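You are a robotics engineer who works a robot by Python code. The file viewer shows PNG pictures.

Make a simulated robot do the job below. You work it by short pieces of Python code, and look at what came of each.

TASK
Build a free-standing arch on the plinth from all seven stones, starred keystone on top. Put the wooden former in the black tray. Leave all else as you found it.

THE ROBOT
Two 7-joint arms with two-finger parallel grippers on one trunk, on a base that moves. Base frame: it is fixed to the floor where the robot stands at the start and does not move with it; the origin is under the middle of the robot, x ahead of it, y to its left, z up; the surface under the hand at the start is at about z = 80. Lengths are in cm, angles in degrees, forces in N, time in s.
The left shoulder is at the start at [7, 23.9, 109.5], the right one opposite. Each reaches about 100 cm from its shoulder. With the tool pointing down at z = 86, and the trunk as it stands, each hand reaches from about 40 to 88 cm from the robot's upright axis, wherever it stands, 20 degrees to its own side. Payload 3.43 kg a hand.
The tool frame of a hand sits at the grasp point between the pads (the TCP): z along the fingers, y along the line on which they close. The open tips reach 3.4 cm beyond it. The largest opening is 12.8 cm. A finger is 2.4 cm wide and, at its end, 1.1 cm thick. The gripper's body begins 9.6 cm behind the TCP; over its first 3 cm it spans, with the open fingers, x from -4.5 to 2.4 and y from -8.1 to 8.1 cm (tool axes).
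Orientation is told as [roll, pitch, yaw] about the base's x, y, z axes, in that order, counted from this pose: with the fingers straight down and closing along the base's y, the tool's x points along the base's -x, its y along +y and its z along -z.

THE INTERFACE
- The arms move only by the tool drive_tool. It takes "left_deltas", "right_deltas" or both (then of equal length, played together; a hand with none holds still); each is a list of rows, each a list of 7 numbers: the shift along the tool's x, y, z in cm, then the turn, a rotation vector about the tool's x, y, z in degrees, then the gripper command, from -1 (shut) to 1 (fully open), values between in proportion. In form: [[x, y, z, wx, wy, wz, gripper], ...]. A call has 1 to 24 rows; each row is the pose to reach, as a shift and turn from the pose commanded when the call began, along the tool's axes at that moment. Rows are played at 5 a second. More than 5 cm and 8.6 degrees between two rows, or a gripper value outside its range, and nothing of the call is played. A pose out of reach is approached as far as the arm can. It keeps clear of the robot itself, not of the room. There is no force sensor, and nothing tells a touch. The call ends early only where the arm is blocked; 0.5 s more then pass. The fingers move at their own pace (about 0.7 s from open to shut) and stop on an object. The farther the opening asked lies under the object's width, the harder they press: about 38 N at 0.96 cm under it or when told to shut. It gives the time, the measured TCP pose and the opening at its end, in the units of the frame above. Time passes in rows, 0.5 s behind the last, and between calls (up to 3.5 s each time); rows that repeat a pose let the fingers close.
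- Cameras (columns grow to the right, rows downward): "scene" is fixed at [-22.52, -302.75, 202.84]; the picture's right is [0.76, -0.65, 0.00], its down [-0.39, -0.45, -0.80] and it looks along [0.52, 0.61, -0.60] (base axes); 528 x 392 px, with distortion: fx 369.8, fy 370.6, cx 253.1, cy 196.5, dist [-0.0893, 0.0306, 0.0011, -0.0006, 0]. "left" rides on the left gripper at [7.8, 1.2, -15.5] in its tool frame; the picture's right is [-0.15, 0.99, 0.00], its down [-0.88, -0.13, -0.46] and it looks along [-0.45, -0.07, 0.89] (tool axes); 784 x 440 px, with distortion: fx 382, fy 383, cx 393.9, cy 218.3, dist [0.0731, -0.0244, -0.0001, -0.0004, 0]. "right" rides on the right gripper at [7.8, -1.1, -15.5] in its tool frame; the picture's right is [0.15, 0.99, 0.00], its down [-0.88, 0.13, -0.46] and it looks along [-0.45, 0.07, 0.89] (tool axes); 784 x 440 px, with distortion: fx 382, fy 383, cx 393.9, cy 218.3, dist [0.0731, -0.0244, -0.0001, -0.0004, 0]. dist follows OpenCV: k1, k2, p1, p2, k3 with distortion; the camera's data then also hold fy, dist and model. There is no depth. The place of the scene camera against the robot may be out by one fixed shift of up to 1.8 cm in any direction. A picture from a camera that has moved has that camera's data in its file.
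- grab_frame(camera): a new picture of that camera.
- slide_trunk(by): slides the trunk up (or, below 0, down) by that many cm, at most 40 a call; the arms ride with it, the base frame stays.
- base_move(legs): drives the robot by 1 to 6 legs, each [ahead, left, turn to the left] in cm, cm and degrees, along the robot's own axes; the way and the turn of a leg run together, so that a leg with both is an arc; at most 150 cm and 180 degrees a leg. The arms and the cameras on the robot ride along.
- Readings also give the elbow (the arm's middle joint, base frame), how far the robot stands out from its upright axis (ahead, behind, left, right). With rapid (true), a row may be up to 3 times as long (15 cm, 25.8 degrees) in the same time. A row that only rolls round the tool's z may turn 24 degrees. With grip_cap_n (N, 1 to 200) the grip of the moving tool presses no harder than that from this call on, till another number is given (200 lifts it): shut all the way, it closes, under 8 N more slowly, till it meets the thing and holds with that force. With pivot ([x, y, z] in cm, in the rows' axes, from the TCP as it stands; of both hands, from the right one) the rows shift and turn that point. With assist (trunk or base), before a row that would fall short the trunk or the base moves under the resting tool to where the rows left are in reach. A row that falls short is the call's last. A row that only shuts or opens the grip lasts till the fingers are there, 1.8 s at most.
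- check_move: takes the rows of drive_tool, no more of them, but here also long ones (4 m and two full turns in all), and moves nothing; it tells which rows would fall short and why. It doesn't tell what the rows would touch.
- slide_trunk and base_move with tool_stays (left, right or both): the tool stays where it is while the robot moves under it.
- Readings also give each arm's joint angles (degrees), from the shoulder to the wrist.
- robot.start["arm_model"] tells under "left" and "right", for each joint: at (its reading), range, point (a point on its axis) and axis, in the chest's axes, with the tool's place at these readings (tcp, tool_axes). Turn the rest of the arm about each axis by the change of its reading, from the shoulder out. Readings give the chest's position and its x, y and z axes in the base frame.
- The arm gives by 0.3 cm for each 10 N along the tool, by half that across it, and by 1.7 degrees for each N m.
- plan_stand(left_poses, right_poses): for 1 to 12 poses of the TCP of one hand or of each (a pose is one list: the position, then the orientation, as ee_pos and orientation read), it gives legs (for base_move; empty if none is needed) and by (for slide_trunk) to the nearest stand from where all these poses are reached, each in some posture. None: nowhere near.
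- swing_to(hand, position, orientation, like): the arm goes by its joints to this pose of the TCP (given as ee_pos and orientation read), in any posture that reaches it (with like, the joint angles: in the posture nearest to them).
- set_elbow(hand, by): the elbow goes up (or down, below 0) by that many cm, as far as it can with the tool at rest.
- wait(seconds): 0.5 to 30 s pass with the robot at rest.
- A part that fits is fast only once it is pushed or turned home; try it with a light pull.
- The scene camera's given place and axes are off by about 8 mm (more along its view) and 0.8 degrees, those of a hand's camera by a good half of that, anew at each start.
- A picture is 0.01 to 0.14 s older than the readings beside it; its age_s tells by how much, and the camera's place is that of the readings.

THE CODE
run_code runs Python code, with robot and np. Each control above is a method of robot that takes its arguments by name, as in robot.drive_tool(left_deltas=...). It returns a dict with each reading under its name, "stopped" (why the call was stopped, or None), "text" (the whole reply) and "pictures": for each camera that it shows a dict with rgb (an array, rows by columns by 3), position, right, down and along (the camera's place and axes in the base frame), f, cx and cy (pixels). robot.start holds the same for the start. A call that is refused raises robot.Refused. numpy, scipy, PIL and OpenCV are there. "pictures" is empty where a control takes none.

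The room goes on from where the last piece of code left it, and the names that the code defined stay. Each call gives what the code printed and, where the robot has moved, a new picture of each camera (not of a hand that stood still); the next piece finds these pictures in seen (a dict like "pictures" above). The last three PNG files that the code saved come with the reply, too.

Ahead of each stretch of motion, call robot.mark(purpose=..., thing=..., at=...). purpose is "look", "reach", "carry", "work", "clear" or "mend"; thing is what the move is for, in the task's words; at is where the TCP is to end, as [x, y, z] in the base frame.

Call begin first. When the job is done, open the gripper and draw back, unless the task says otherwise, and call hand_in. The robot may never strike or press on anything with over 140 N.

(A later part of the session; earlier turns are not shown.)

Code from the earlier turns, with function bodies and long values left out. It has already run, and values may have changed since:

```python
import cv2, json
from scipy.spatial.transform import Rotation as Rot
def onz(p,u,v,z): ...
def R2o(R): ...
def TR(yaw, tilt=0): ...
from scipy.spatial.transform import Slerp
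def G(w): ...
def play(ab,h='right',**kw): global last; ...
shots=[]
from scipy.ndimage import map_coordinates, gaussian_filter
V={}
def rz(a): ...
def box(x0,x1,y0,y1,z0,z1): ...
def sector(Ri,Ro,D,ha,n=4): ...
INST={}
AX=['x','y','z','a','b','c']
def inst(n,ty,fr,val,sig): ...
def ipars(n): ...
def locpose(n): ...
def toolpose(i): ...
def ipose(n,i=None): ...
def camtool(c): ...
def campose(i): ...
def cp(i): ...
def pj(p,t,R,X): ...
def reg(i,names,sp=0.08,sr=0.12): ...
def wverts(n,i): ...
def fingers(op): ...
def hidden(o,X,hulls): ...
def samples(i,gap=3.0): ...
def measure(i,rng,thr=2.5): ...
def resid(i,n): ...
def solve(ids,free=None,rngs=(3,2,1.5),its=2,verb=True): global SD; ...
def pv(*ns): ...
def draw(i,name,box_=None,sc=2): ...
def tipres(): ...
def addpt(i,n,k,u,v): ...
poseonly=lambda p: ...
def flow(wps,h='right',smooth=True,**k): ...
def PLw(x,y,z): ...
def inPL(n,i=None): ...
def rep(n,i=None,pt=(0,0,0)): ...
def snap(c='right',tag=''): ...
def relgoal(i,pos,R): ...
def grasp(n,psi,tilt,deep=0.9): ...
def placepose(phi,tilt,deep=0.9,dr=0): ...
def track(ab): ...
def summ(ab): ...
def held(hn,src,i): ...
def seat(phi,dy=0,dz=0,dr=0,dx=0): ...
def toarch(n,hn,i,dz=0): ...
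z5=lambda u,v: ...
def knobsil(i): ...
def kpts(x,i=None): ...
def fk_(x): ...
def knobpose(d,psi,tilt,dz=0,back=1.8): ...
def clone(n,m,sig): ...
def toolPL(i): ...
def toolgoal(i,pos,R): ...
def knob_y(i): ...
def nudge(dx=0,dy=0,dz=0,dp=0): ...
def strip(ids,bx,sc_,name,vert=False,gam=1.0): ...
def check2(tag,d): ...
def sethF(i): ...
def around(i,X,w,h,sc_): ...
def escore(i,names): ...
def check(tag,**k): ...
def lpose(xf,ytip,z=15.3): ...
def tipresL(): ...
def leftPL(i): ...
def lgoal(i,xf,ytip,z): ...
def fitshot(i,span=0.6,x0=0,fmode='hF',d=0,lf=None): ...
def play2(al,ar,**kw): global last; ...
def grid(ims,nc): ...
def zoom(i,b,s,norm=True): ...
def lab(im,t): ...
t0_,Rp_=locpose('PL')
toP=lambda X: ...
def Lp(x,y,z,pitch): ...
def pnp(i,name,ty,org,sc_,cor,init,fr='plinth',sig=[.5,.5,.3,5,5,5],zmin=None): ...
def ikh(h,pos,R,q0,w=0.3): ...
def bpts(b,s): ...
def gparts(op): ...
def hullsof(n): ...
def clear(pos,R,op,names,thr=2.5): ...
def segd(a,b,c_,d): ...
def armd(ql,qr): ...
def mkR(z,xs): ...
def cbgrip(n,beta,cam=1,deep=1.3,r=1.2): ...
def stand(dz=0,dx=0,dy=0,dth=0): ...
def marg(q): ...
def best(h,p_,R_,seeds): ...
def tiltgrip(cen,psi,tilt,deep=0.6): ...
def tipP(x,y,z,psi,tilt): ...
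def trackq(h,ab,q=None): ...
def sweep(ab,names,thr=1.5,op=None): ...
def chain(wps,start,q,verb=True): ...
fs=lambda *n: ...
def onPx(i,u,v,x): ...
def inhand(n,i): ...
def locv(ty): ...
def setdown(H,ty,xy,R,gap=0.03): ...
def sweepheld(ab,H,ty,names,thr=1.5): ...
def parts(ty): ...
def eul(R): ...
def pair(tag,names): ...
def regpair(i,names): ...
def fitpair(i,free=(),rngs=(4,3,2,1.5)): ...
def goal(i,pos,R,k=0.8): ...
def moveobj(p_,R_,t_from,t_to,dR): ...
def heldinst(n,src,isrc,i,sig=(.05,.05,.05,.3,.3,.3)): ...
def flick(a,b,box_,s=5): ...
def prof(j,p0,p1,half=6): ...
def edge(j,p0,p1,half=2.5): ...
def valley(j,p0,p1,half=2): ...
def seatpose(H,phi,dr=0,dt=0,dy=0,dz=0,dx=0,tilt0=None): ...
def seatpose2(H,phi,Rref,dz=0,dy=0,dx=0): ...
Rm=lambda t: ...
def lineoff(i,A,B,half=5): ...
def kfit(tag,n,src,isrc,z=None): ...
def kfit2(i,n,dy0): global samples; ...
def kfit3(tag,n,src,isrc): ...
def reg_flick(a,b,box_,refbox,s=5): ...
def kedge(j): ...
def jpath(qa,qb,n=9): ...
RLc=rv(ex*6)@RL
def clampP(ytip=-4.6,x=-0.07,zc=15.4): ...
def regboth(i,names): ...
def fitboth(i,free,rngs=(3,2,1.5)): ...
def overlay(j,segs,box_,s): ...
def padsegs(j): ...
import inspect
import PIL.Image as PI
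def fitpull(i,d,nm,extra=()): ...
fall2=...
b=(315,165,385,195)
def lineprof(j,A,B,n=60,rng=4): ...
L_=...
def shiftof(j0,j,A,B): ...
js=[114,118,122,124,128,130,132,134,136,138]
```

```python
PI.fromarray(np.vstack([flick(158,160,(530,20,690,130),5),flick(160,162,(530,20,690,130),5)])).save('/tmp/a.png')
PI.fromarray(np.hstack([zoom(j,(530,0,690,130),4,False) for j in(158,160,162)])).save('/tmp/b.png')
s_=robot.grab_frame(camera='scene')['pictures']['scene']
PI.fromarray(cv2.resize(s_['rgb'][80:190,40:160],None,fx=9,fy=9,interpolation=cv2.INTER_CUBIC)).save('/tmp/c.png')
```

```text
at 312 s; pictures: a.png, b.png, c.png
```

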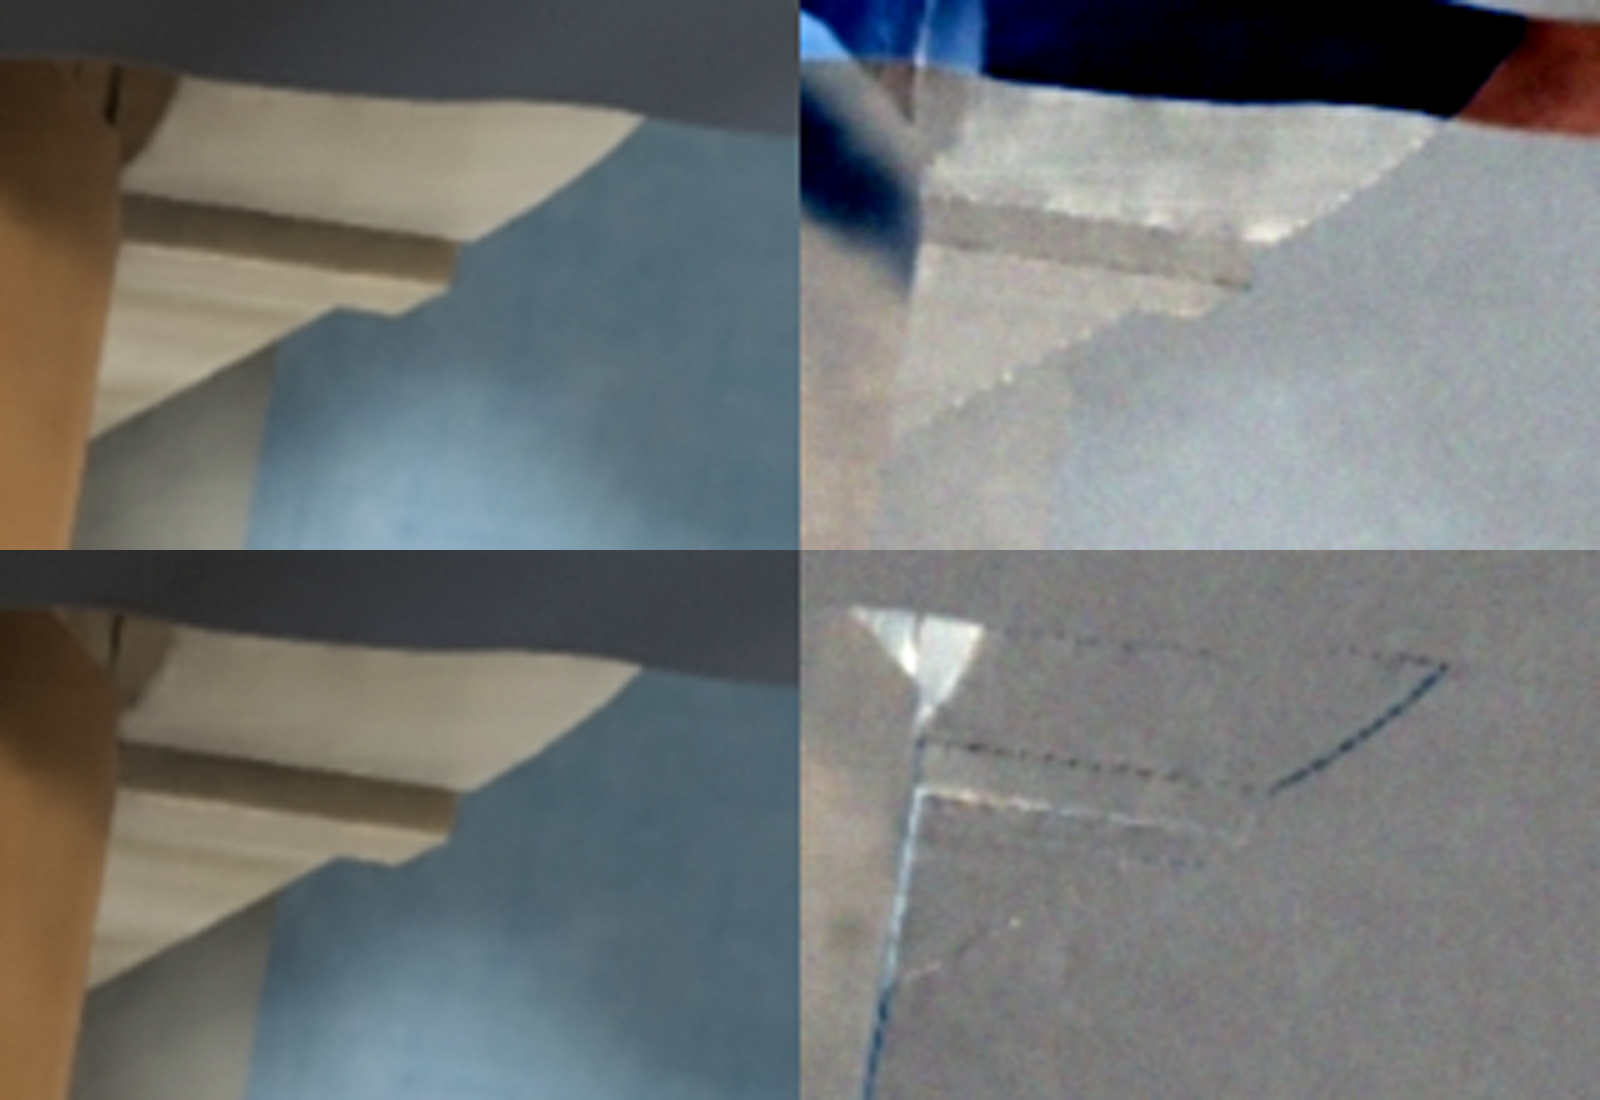

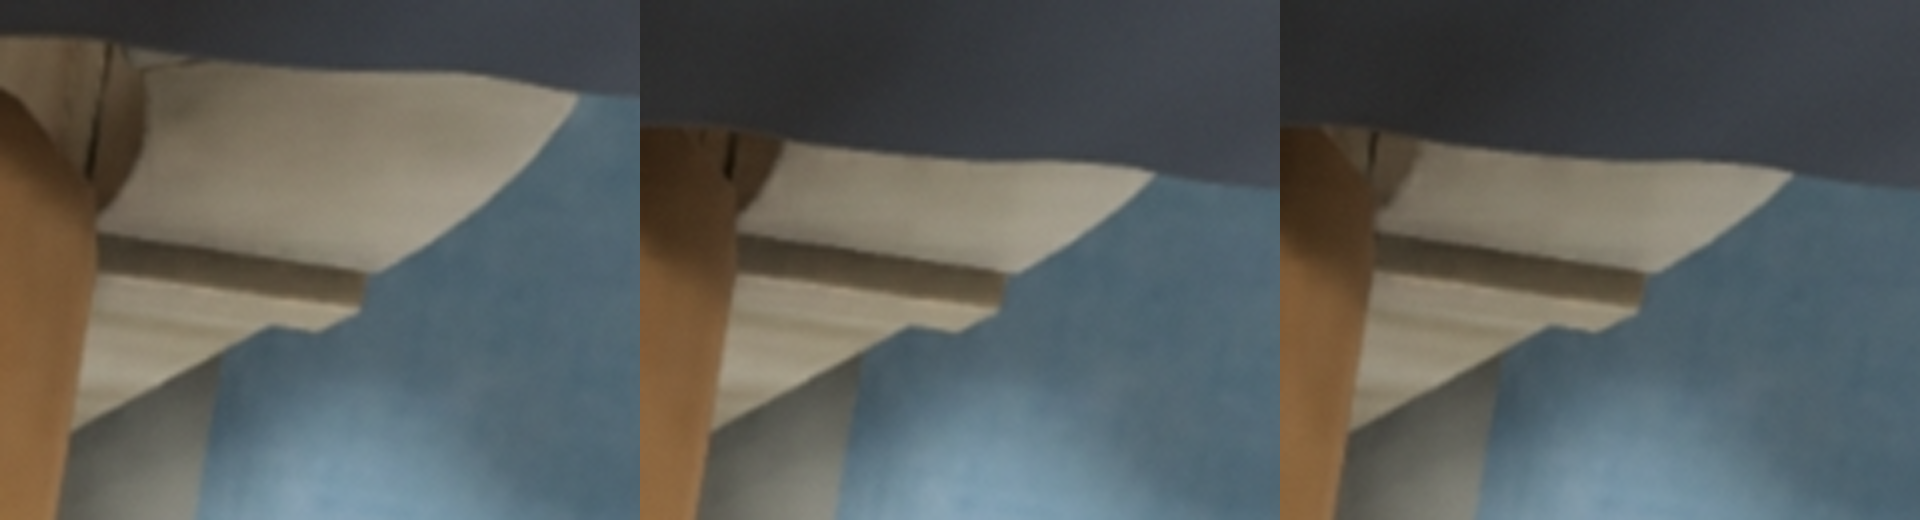

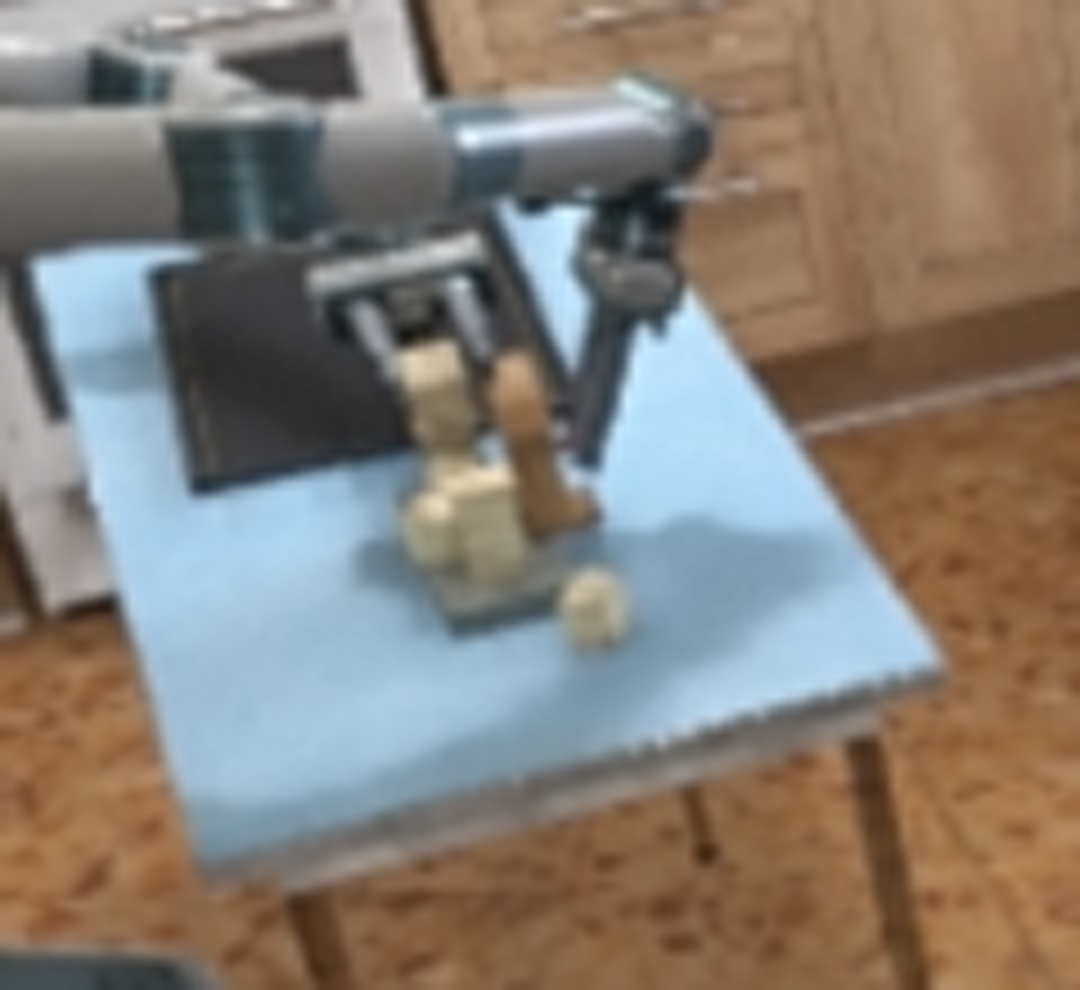

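```python
PI.fromarray(np.vstack([np.hstack([shots[a]['p']['rgb'],shots[b]['p']['rgb']]) for a,b in((4,5),(6,7))])).save('/tmp/a.png')
PI.fromarray(np.vstack([np.hstack([shots[a]['p']['rgb'],shots[b]['p']['rgb']]) for a,b in((63,65),(66,67),(68,69))])).save('/tmp/b.png')
for n,I in INST.items():
    if I['fr']=='tray': print(n,I['ty'],np.array([V[n+'.'+k] for k in AX]).round(2))
for n,I in INST.items():
    if I['ty']=='former': print(n,np.array([V[n+'.'+k] for k in AX]).round(2))
```

```text
P1 pier [ 33.67 -17.14   0.     0.     0.    27.53]
P2 pier [ 43.41  14.64   0.     0.     0.   118.57]
K key [ 38.07  -9.23   0.     0.     0.   123.91]
V1 vous [ 49.41  -3.53   0.     0.     0.   125.31]
V2 vous [ 42.45   3.86   0.     0.     0.   123.4 ]
V3 vous [60.85 -2.04  0.    0.    0.   81.12]
V4 vous [62.66  4.25  0.    0.    0.   15.59]
K2 key [ 41.58 -17.66   0.     0.     0.   122.11]
K3 key [ 41.83 -18.28   0.     0.     0.   122.  ]
F [-0.01  0.    0.    0.    0.   -0.18]
F_48 [-0.03 -0.   -0.06 -0.02  0.24 -0.54]
F_49 [ 0.85  0.08 -0.08 -0.09 -0.16 -0.33]
hF [ -0.01   1.37  -8.66   0.27 -25.   -90.25]
F_51 [ 0.43 -0.02  0.    0.    0.   -0.16]
F_52 [ 0.42 -0.02  0.    0.    0.   -0.59]
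F_53 [ 0.66  0.1   0.    0.    0.   -0.52]
F_54 [ 0.46 -0.01  0.    0.    0.   -0.91]
F_55 [ 0.45 -0.04  0.    0.    0.   -0.87]
F_56 [ 0.45 -0.01  0.    0.    0.   -0.47]
F_59 [ 0.04  0.01  0.    0.    0.   -0.24]
F_62 [ 0.01 -0.    0.    0.    0.    0.18]
F_63 [-0.05  0.    0.    0.    0.   -0.06]
F_64 [ 0.02  0.    0.    0.    0.   -0.1 ]
F_67 [ 2.29 -0.04  0.12 -0.08  3.73  0.83]
Fd [ 5.   -0.07  0.05  0.02 -0.91 -0.59]
F2 [ 0.14 -0.06  0.08  0.35 -0.2   0.48]
F3 [0.03 0.   0.   0.   0.   0.  ]
Fa [ 1.2   0.02 -0.05 -0.4   0.3  -0.27]
Fb [ 2.38  0.01  0.01 -0.26  0.33 -0.23]
Fc [ 3.41  0.03  0.03 -0.06 -0.08 -0.47]
at 312 s; pictures: a.png, b.png
```

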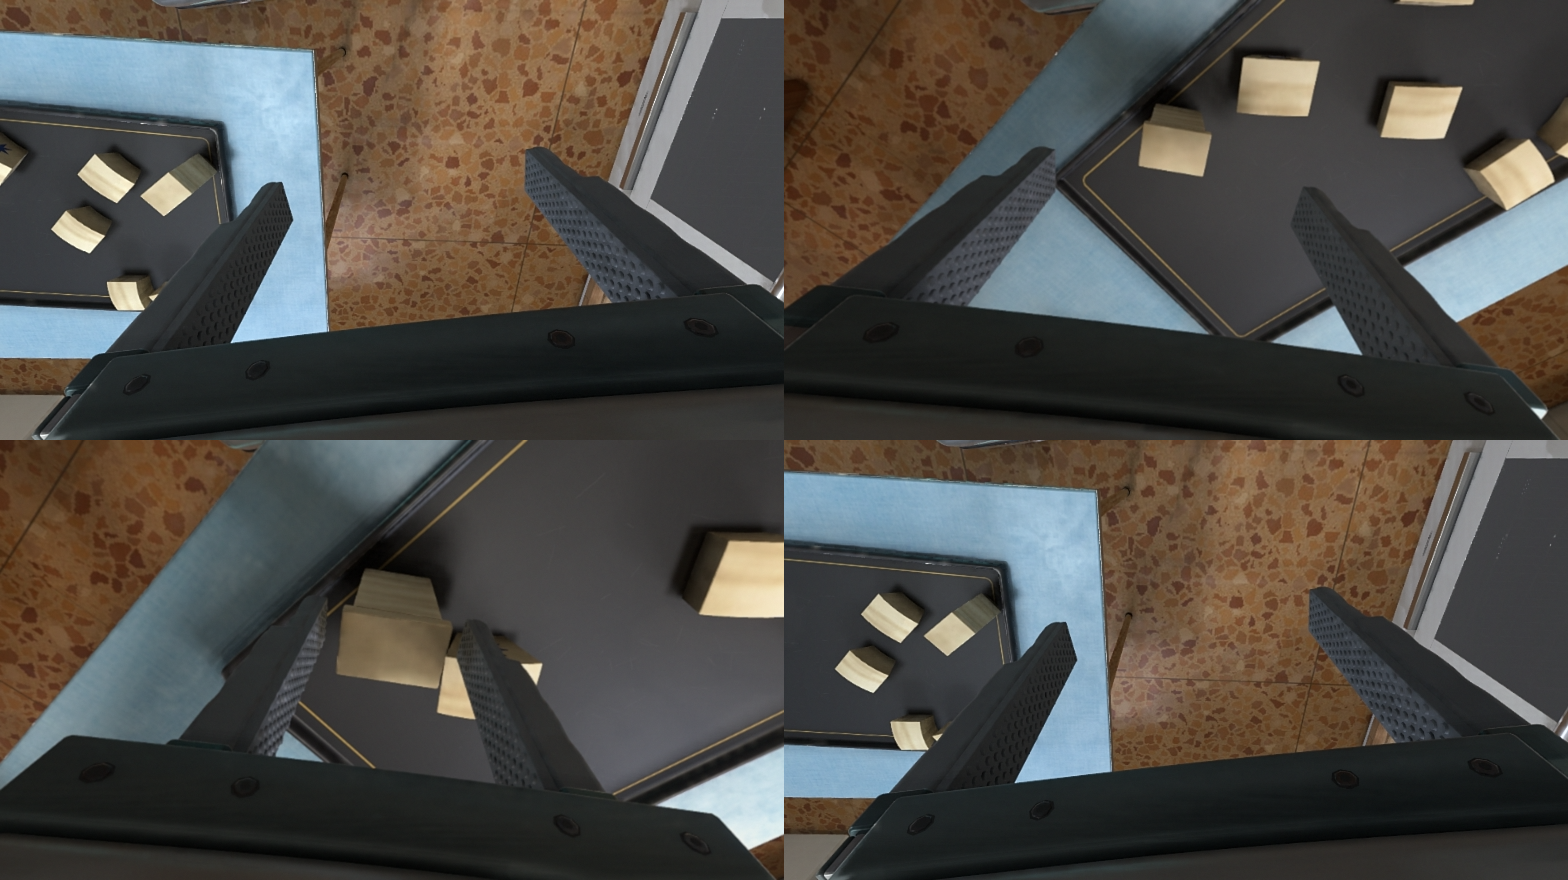

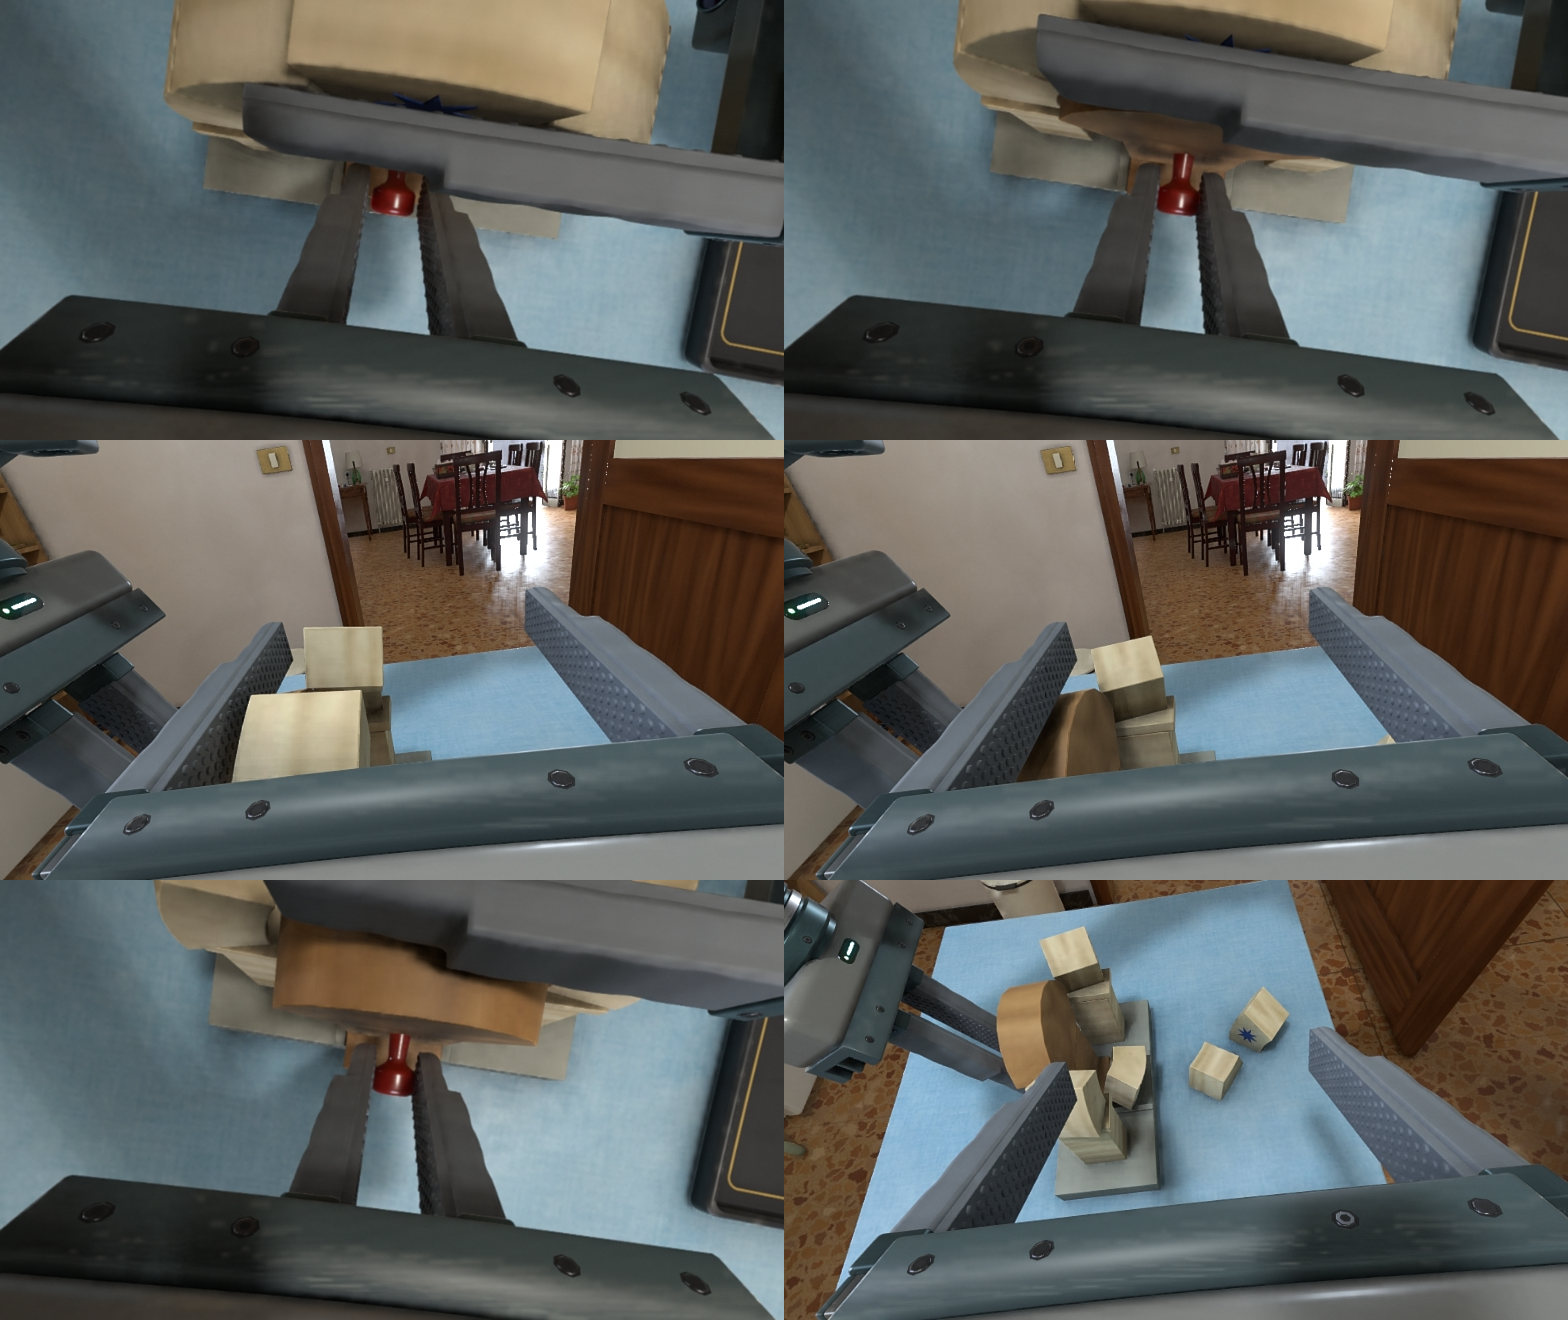

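```python
for j in(69,71,77,82,86,136,139,141):
    p_,R_=shots[j]['cmd'];print(j,shots[j]['tag'],'TCP',toP(p_),'ori',np.round(R2o(R_),1),'cam',toP(shots[j]['p']['position']),'along',shots[j]['p']['along']@Rp_,'q',shots[j]['q'])
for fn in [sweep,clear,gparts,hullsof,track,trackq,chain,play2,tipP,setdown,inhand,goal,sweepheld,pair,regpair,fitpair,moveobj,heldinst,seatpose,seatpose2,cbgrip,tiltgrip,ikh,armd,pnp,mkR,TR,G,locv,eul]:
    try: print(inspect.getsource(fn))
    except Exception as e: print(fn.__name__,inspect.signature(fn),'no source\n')
```

```text
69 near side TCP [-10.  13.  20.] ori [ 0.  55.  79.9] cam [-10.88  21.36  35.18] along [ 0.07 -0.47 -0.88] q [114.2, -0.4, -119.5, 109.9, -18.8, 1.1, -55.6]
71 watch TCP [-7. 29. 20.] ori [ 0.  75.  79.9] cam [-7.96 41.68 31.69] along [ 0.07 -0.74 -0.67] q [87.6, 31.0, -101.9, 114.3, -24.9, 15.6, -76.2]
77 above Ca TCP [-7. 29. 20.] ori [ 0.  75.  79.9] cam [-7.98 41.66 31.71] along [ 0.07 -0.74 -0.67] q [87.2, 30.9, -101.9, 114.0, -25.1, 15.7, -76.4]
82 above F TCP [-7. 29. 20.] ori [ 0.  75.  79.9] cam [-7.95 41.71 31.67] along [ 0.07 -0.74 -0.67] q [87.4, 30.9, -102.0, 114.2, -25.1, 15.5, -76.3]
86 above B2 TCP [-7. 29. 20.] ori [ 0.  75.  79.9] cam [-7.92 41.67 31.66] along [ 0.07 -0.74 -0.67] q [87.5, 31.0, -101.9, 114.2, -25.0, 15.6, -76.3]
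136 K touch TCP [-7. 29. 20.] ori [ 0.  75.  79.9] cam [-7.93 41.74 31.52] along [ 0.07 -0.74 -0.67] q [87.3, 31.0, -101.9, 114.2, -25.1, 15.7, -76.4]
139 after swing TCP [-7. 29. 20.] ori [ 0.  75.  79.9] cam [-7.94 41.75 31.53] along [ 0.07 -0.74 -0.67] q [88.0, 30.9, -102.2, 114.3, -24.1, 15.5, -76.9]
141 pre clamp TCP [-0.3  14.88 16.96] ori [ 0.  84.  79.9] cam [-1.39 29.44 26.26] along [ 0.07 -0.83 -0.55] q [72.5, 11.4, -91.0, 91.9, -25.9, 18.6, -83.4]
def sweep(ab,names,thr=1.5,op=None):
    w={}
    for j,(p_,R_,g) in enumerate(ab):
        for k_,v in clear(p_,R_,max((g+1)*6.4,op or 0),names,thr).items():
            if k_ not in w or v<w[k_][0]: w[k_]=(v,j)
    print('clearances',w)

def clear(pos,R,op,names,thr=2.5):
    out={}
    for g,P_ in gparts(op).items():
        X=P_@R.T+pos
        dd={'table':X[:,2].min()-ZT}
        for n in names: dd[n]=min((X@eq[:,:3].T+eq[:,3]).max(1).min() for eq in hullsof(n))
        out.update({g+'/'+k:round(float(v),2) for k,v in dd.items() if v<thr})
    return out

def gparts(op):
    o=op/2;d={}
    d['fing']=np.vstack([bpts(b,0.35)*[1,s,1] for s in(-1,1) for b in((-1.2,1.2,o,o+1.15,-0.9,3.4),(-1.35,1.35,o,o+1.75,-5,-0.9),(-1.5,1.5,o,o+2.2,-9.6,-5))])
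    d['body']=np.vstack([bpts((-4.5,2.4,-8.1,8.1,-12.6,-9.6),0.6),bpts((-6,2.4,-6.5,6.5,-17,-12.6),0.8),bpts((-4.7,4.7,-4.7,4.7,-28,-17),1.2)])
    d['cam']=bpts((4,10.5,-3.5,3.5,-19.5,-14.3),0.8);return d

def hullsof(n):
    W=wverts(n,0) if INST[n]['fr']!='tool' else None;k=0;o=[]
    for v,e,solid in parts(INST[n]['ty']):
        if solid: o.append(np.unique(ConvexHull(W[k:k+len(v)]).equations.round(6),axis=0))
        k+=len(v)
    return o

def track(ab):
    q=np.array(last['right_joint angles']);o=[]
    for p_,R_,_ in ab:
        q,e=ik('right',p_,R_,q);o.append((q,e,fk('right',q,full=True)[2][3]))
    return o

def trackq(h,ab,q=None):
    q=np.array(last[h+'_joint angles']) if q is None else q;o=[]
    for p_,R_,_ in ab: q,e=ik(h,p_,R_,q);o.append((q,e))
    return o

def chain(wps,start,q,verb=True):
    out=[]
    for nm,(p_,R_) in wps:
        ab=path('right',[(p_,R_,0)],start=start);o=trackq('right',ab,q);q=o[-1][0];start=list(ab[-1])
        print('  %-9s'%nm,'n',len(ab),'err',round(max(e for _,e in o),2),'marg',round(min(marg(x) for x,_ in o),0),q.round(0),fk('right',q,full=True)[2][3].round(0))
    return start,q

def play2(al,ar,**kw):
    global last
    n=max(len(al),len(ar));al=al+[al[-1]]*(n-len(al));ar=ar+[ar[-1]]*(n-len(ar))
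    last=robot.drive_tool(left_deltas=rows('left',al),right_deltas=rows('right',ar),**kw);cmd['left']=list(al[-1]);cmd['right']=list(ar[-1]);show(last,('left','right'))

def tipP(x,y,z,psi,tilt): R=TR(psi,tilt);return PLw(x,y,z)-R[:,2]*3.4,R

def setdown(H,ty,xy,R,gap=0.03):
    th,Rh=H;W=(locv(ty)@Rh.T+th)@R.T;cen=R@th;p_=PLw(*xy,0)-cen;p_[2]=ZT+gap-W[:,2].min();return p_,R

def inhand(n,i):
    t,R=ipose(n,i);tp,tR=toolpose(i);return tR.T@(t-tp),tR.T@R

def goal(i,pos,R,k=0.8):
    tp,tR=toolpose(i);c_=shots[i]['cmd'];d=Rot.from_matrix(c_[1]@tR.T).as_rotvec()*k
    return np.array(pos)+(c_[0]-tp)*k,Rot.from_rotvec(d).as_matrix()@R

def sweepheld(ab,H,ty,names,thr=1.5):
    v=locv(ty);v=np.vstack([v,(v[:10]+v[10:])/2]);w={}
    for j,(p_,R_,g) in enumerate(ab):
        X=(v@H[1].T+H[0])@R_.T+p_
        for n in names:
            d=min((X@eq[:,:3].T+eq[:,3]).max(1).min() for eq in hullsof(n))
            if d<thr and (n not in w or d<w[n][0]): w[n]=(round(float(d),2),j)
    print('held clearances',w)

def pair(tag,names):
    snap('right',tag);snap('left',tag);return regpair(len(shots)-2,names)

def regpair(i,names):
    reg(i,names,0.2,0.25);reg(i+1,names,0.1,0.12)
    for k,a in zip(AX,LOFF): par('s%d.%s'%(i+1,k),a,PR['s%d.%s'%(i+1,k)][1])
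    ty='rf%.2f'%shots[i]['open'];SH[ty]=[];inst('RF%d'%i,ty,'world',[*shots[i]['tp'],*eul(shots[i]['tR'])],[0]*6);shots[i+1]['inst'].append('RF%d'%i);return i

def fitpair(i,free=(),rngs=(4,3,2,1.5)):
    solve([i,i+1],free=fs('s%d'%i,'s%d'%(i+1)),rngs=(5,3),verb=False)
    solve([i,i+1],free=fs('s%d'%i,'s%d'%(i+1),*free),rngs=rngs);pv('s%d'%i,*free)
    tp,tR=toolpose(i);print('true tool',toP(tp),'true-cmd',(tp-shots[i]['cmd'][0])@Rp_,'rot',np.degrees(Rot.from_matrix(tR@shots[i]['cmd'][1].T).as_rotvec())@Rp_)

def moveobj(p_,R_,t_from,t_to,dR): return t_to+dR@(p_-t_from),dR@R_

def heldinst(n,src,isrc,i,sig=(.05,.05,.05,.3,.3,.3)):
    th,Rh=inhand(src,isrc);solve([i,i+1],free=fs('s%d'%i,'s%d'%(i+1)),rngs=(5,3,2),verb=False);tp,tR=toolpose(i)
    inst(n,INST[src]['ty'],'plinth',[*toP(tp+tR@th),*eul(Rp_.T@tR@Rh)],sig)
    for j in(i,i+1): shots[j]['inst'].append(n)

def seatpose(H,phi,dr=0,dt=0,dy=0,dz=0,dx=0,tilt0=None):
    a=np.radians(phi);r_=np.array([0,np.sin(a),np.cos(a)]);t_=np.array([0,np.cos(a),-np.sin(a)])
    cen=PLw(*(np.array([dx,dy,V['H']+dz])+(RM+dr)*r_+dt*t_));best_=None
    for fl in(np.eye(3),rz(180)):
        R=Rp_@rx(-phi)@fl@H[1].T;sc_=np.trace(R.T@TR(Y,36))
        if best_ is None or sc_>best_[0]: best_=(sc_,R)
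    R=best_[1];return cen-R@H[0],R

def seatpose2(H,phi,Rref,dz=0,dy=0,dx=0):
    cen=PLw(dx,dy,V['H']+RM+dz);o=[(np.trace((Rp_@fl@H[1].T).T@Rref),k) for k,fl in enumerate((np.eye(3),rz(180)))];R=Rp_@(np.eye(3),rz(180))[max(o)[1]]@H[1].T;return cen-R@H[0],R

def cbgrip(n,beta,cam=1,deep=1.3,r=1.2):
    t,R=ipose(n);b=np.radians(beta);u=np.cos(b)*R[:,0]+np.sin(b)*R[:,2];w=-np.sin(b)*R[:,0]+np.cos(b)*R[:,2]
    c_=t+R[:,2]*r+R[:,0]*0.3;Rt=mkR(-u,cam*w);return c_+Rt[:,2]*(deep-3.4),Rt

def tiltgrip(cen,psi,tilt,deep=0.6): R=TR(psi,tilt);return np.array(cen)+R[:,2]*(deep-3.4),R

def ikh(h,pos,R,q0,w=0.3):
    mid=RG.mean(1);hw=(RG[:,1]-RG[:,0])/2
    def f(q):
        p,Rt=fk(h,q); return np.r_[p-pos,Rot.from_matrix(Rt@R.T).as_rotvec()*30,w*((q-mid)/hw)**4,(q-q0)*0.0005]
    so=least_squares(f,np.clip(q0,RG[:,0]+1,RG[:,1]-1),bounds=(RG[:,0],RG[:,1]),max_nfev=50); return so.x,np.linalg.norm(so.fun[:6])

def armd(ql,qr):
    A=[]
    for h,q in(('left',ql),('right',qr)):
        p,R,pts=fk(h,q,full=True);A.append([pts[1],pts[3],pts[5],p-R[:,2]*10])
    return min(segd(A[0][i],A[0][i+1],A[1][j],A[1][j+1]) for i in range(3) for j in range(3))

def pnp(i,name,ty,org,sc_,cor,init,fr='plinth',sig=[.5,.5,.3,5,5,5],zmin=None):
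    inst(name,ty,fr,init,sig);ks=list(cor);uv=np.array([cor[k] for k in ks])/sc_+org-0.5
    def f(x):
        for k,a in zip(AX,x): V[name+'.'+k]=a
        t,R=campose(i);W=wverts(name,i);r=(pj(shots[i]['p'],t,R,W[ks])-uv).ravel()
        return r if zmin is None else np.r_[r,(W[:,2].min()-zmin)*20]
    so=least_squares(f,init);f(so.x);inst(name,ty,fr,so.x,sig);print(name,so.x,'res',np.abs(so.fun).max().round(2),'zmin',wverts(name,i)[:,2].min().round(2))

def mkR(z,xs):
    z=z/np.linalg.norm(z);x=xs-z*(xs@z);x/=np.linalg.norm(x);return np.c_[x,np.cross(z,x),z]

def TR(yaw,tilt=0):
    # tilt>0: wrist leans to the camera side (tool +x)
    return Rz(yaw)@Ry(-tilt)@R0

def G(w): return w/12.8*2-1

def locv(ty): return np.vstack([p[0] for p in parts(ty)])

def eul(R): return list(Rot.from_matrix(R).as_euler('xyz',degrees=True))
at 312 s; pictures: none, as the robot has not moved
```

```python
p69,R69=shots[69]['cmd']
mid=(PLw(-2.5,4,17.5),Slerp([0,1],Rot.from_matrix([RLc,R69]))(0.25).as_matrix())
al=flow([(*mid,G(5.4),2.5),(p69,R69,1.0,3.5)],h='left')
sweep(al,['PL','A1','A2','B1d','Fd'],thr=2.0)
robot.mark(purpose='mend',thing='fallen stones',at=[float(x) for x in p69])
play(al,h='left')
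snap('right','heap');snap('left','heap');i=len(shots)-2
PI.fromarray(shots[i]['p']['rgb']).resize((1568,880),PI.BICUBIC).save('/tmp/r.png')
PI.fromarray(zoom(i+1,(220,60,560,320),4,False)).save('/tmp/l.png')
```

```text
clearances {'fing/B1d': (1.32, 0), 'fing/Fd': (0.99, 0), 'body/B1d': (1.34, 0)}
left pos [ 34.65 -42.02 102.36] ori [-0.2, 55.0, 80.2] open 12.76 | err [ 0.41  0.04 -0.01] [-0.02 -0.11  0.49] q [114.9, -0.4, -119.6, 110.3, -17.4, 0.6, -56.6] elb [38.66, 5.36, 134.5]
t 313.9 stopped None chest [-7.48, -15.31, 117.9] [-8.01, -15.29, 0.1]
shot 164 heap
shot 165 heap
at 314 s; pictures: scene, left, r.png, l.png
```

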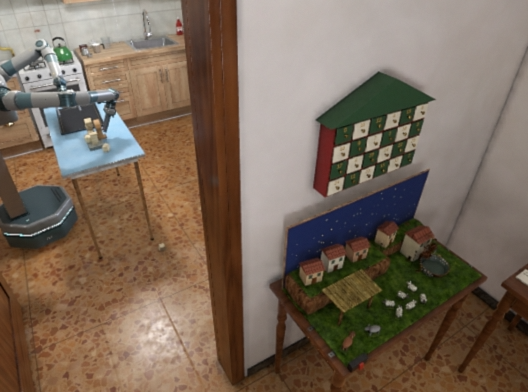

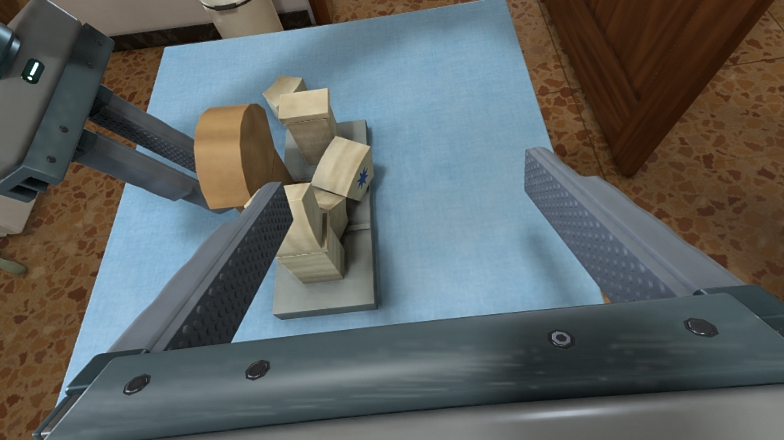

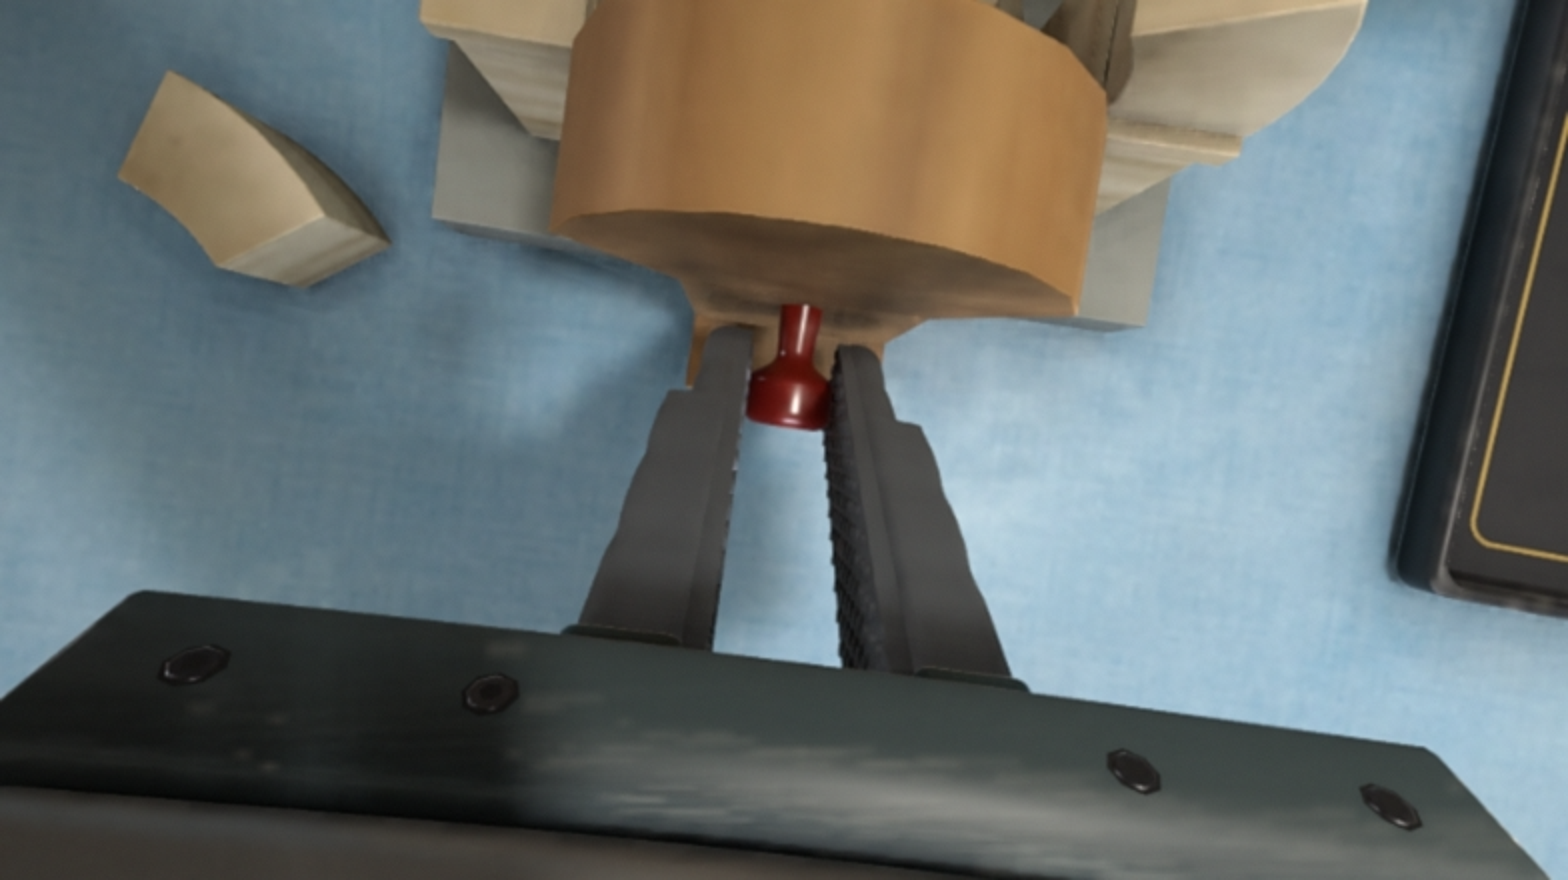

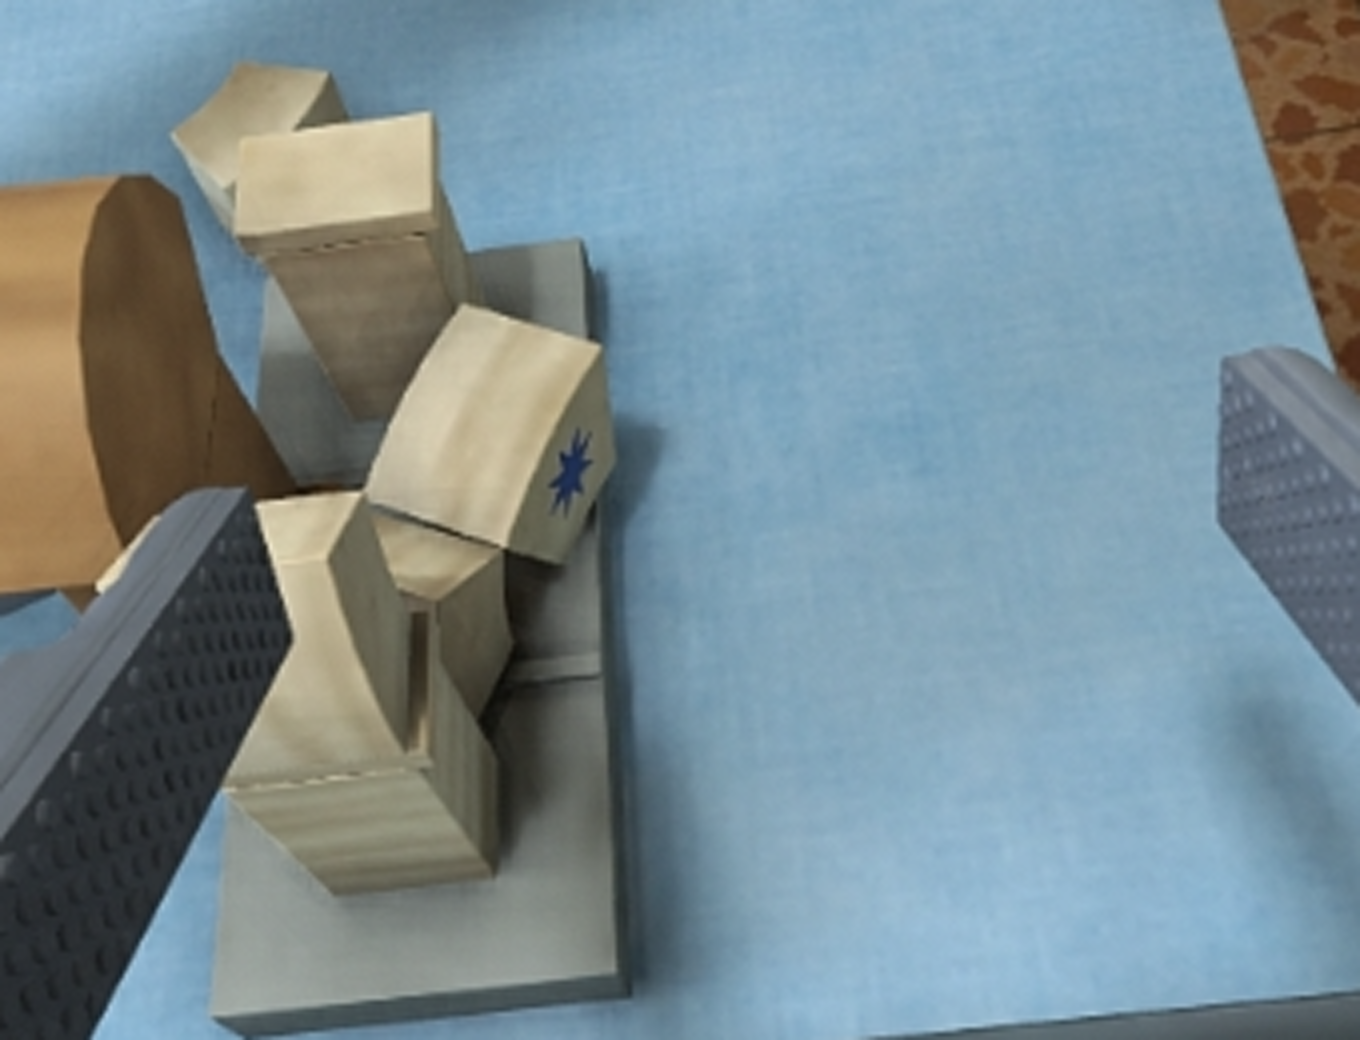

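```python
s_=robot.grab_frame(camera='scene')['pictures']['scene'];SC0=s_
PI.fromarray(cv2.resize(s_['rgb'][90:290,0:260],None,fx=6,fy=6,interpolation=cv2.INTER_CUBIC)).save('/tmp/a.png')
PI.fromarray(cv2.resize(s_['rgb'][225:265,140:185],None,fx=22,fy=22,interpolation=cv2.INTER_CUBIC)).save('/tmp/b.png')
PI.fromarray(robot.start['pictures']['scene']['rgb'][90:290,0:260]).resize((1560,1200),PI.BICUBIC).save('/tmp/c.png')
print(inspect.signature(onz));print(onz(s_,(162,246),2.0), toP(onz(s_,(162,246),2.0)))
```

```text
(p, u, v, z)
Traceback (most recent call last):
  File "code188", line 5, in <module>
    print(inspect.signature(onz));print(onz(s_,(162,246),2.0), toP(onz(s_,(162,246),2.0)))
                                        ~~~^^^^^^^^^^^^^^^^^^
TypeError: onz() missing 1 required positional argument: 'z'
at 314 s; pictures: a.png, b.png, c.png
```

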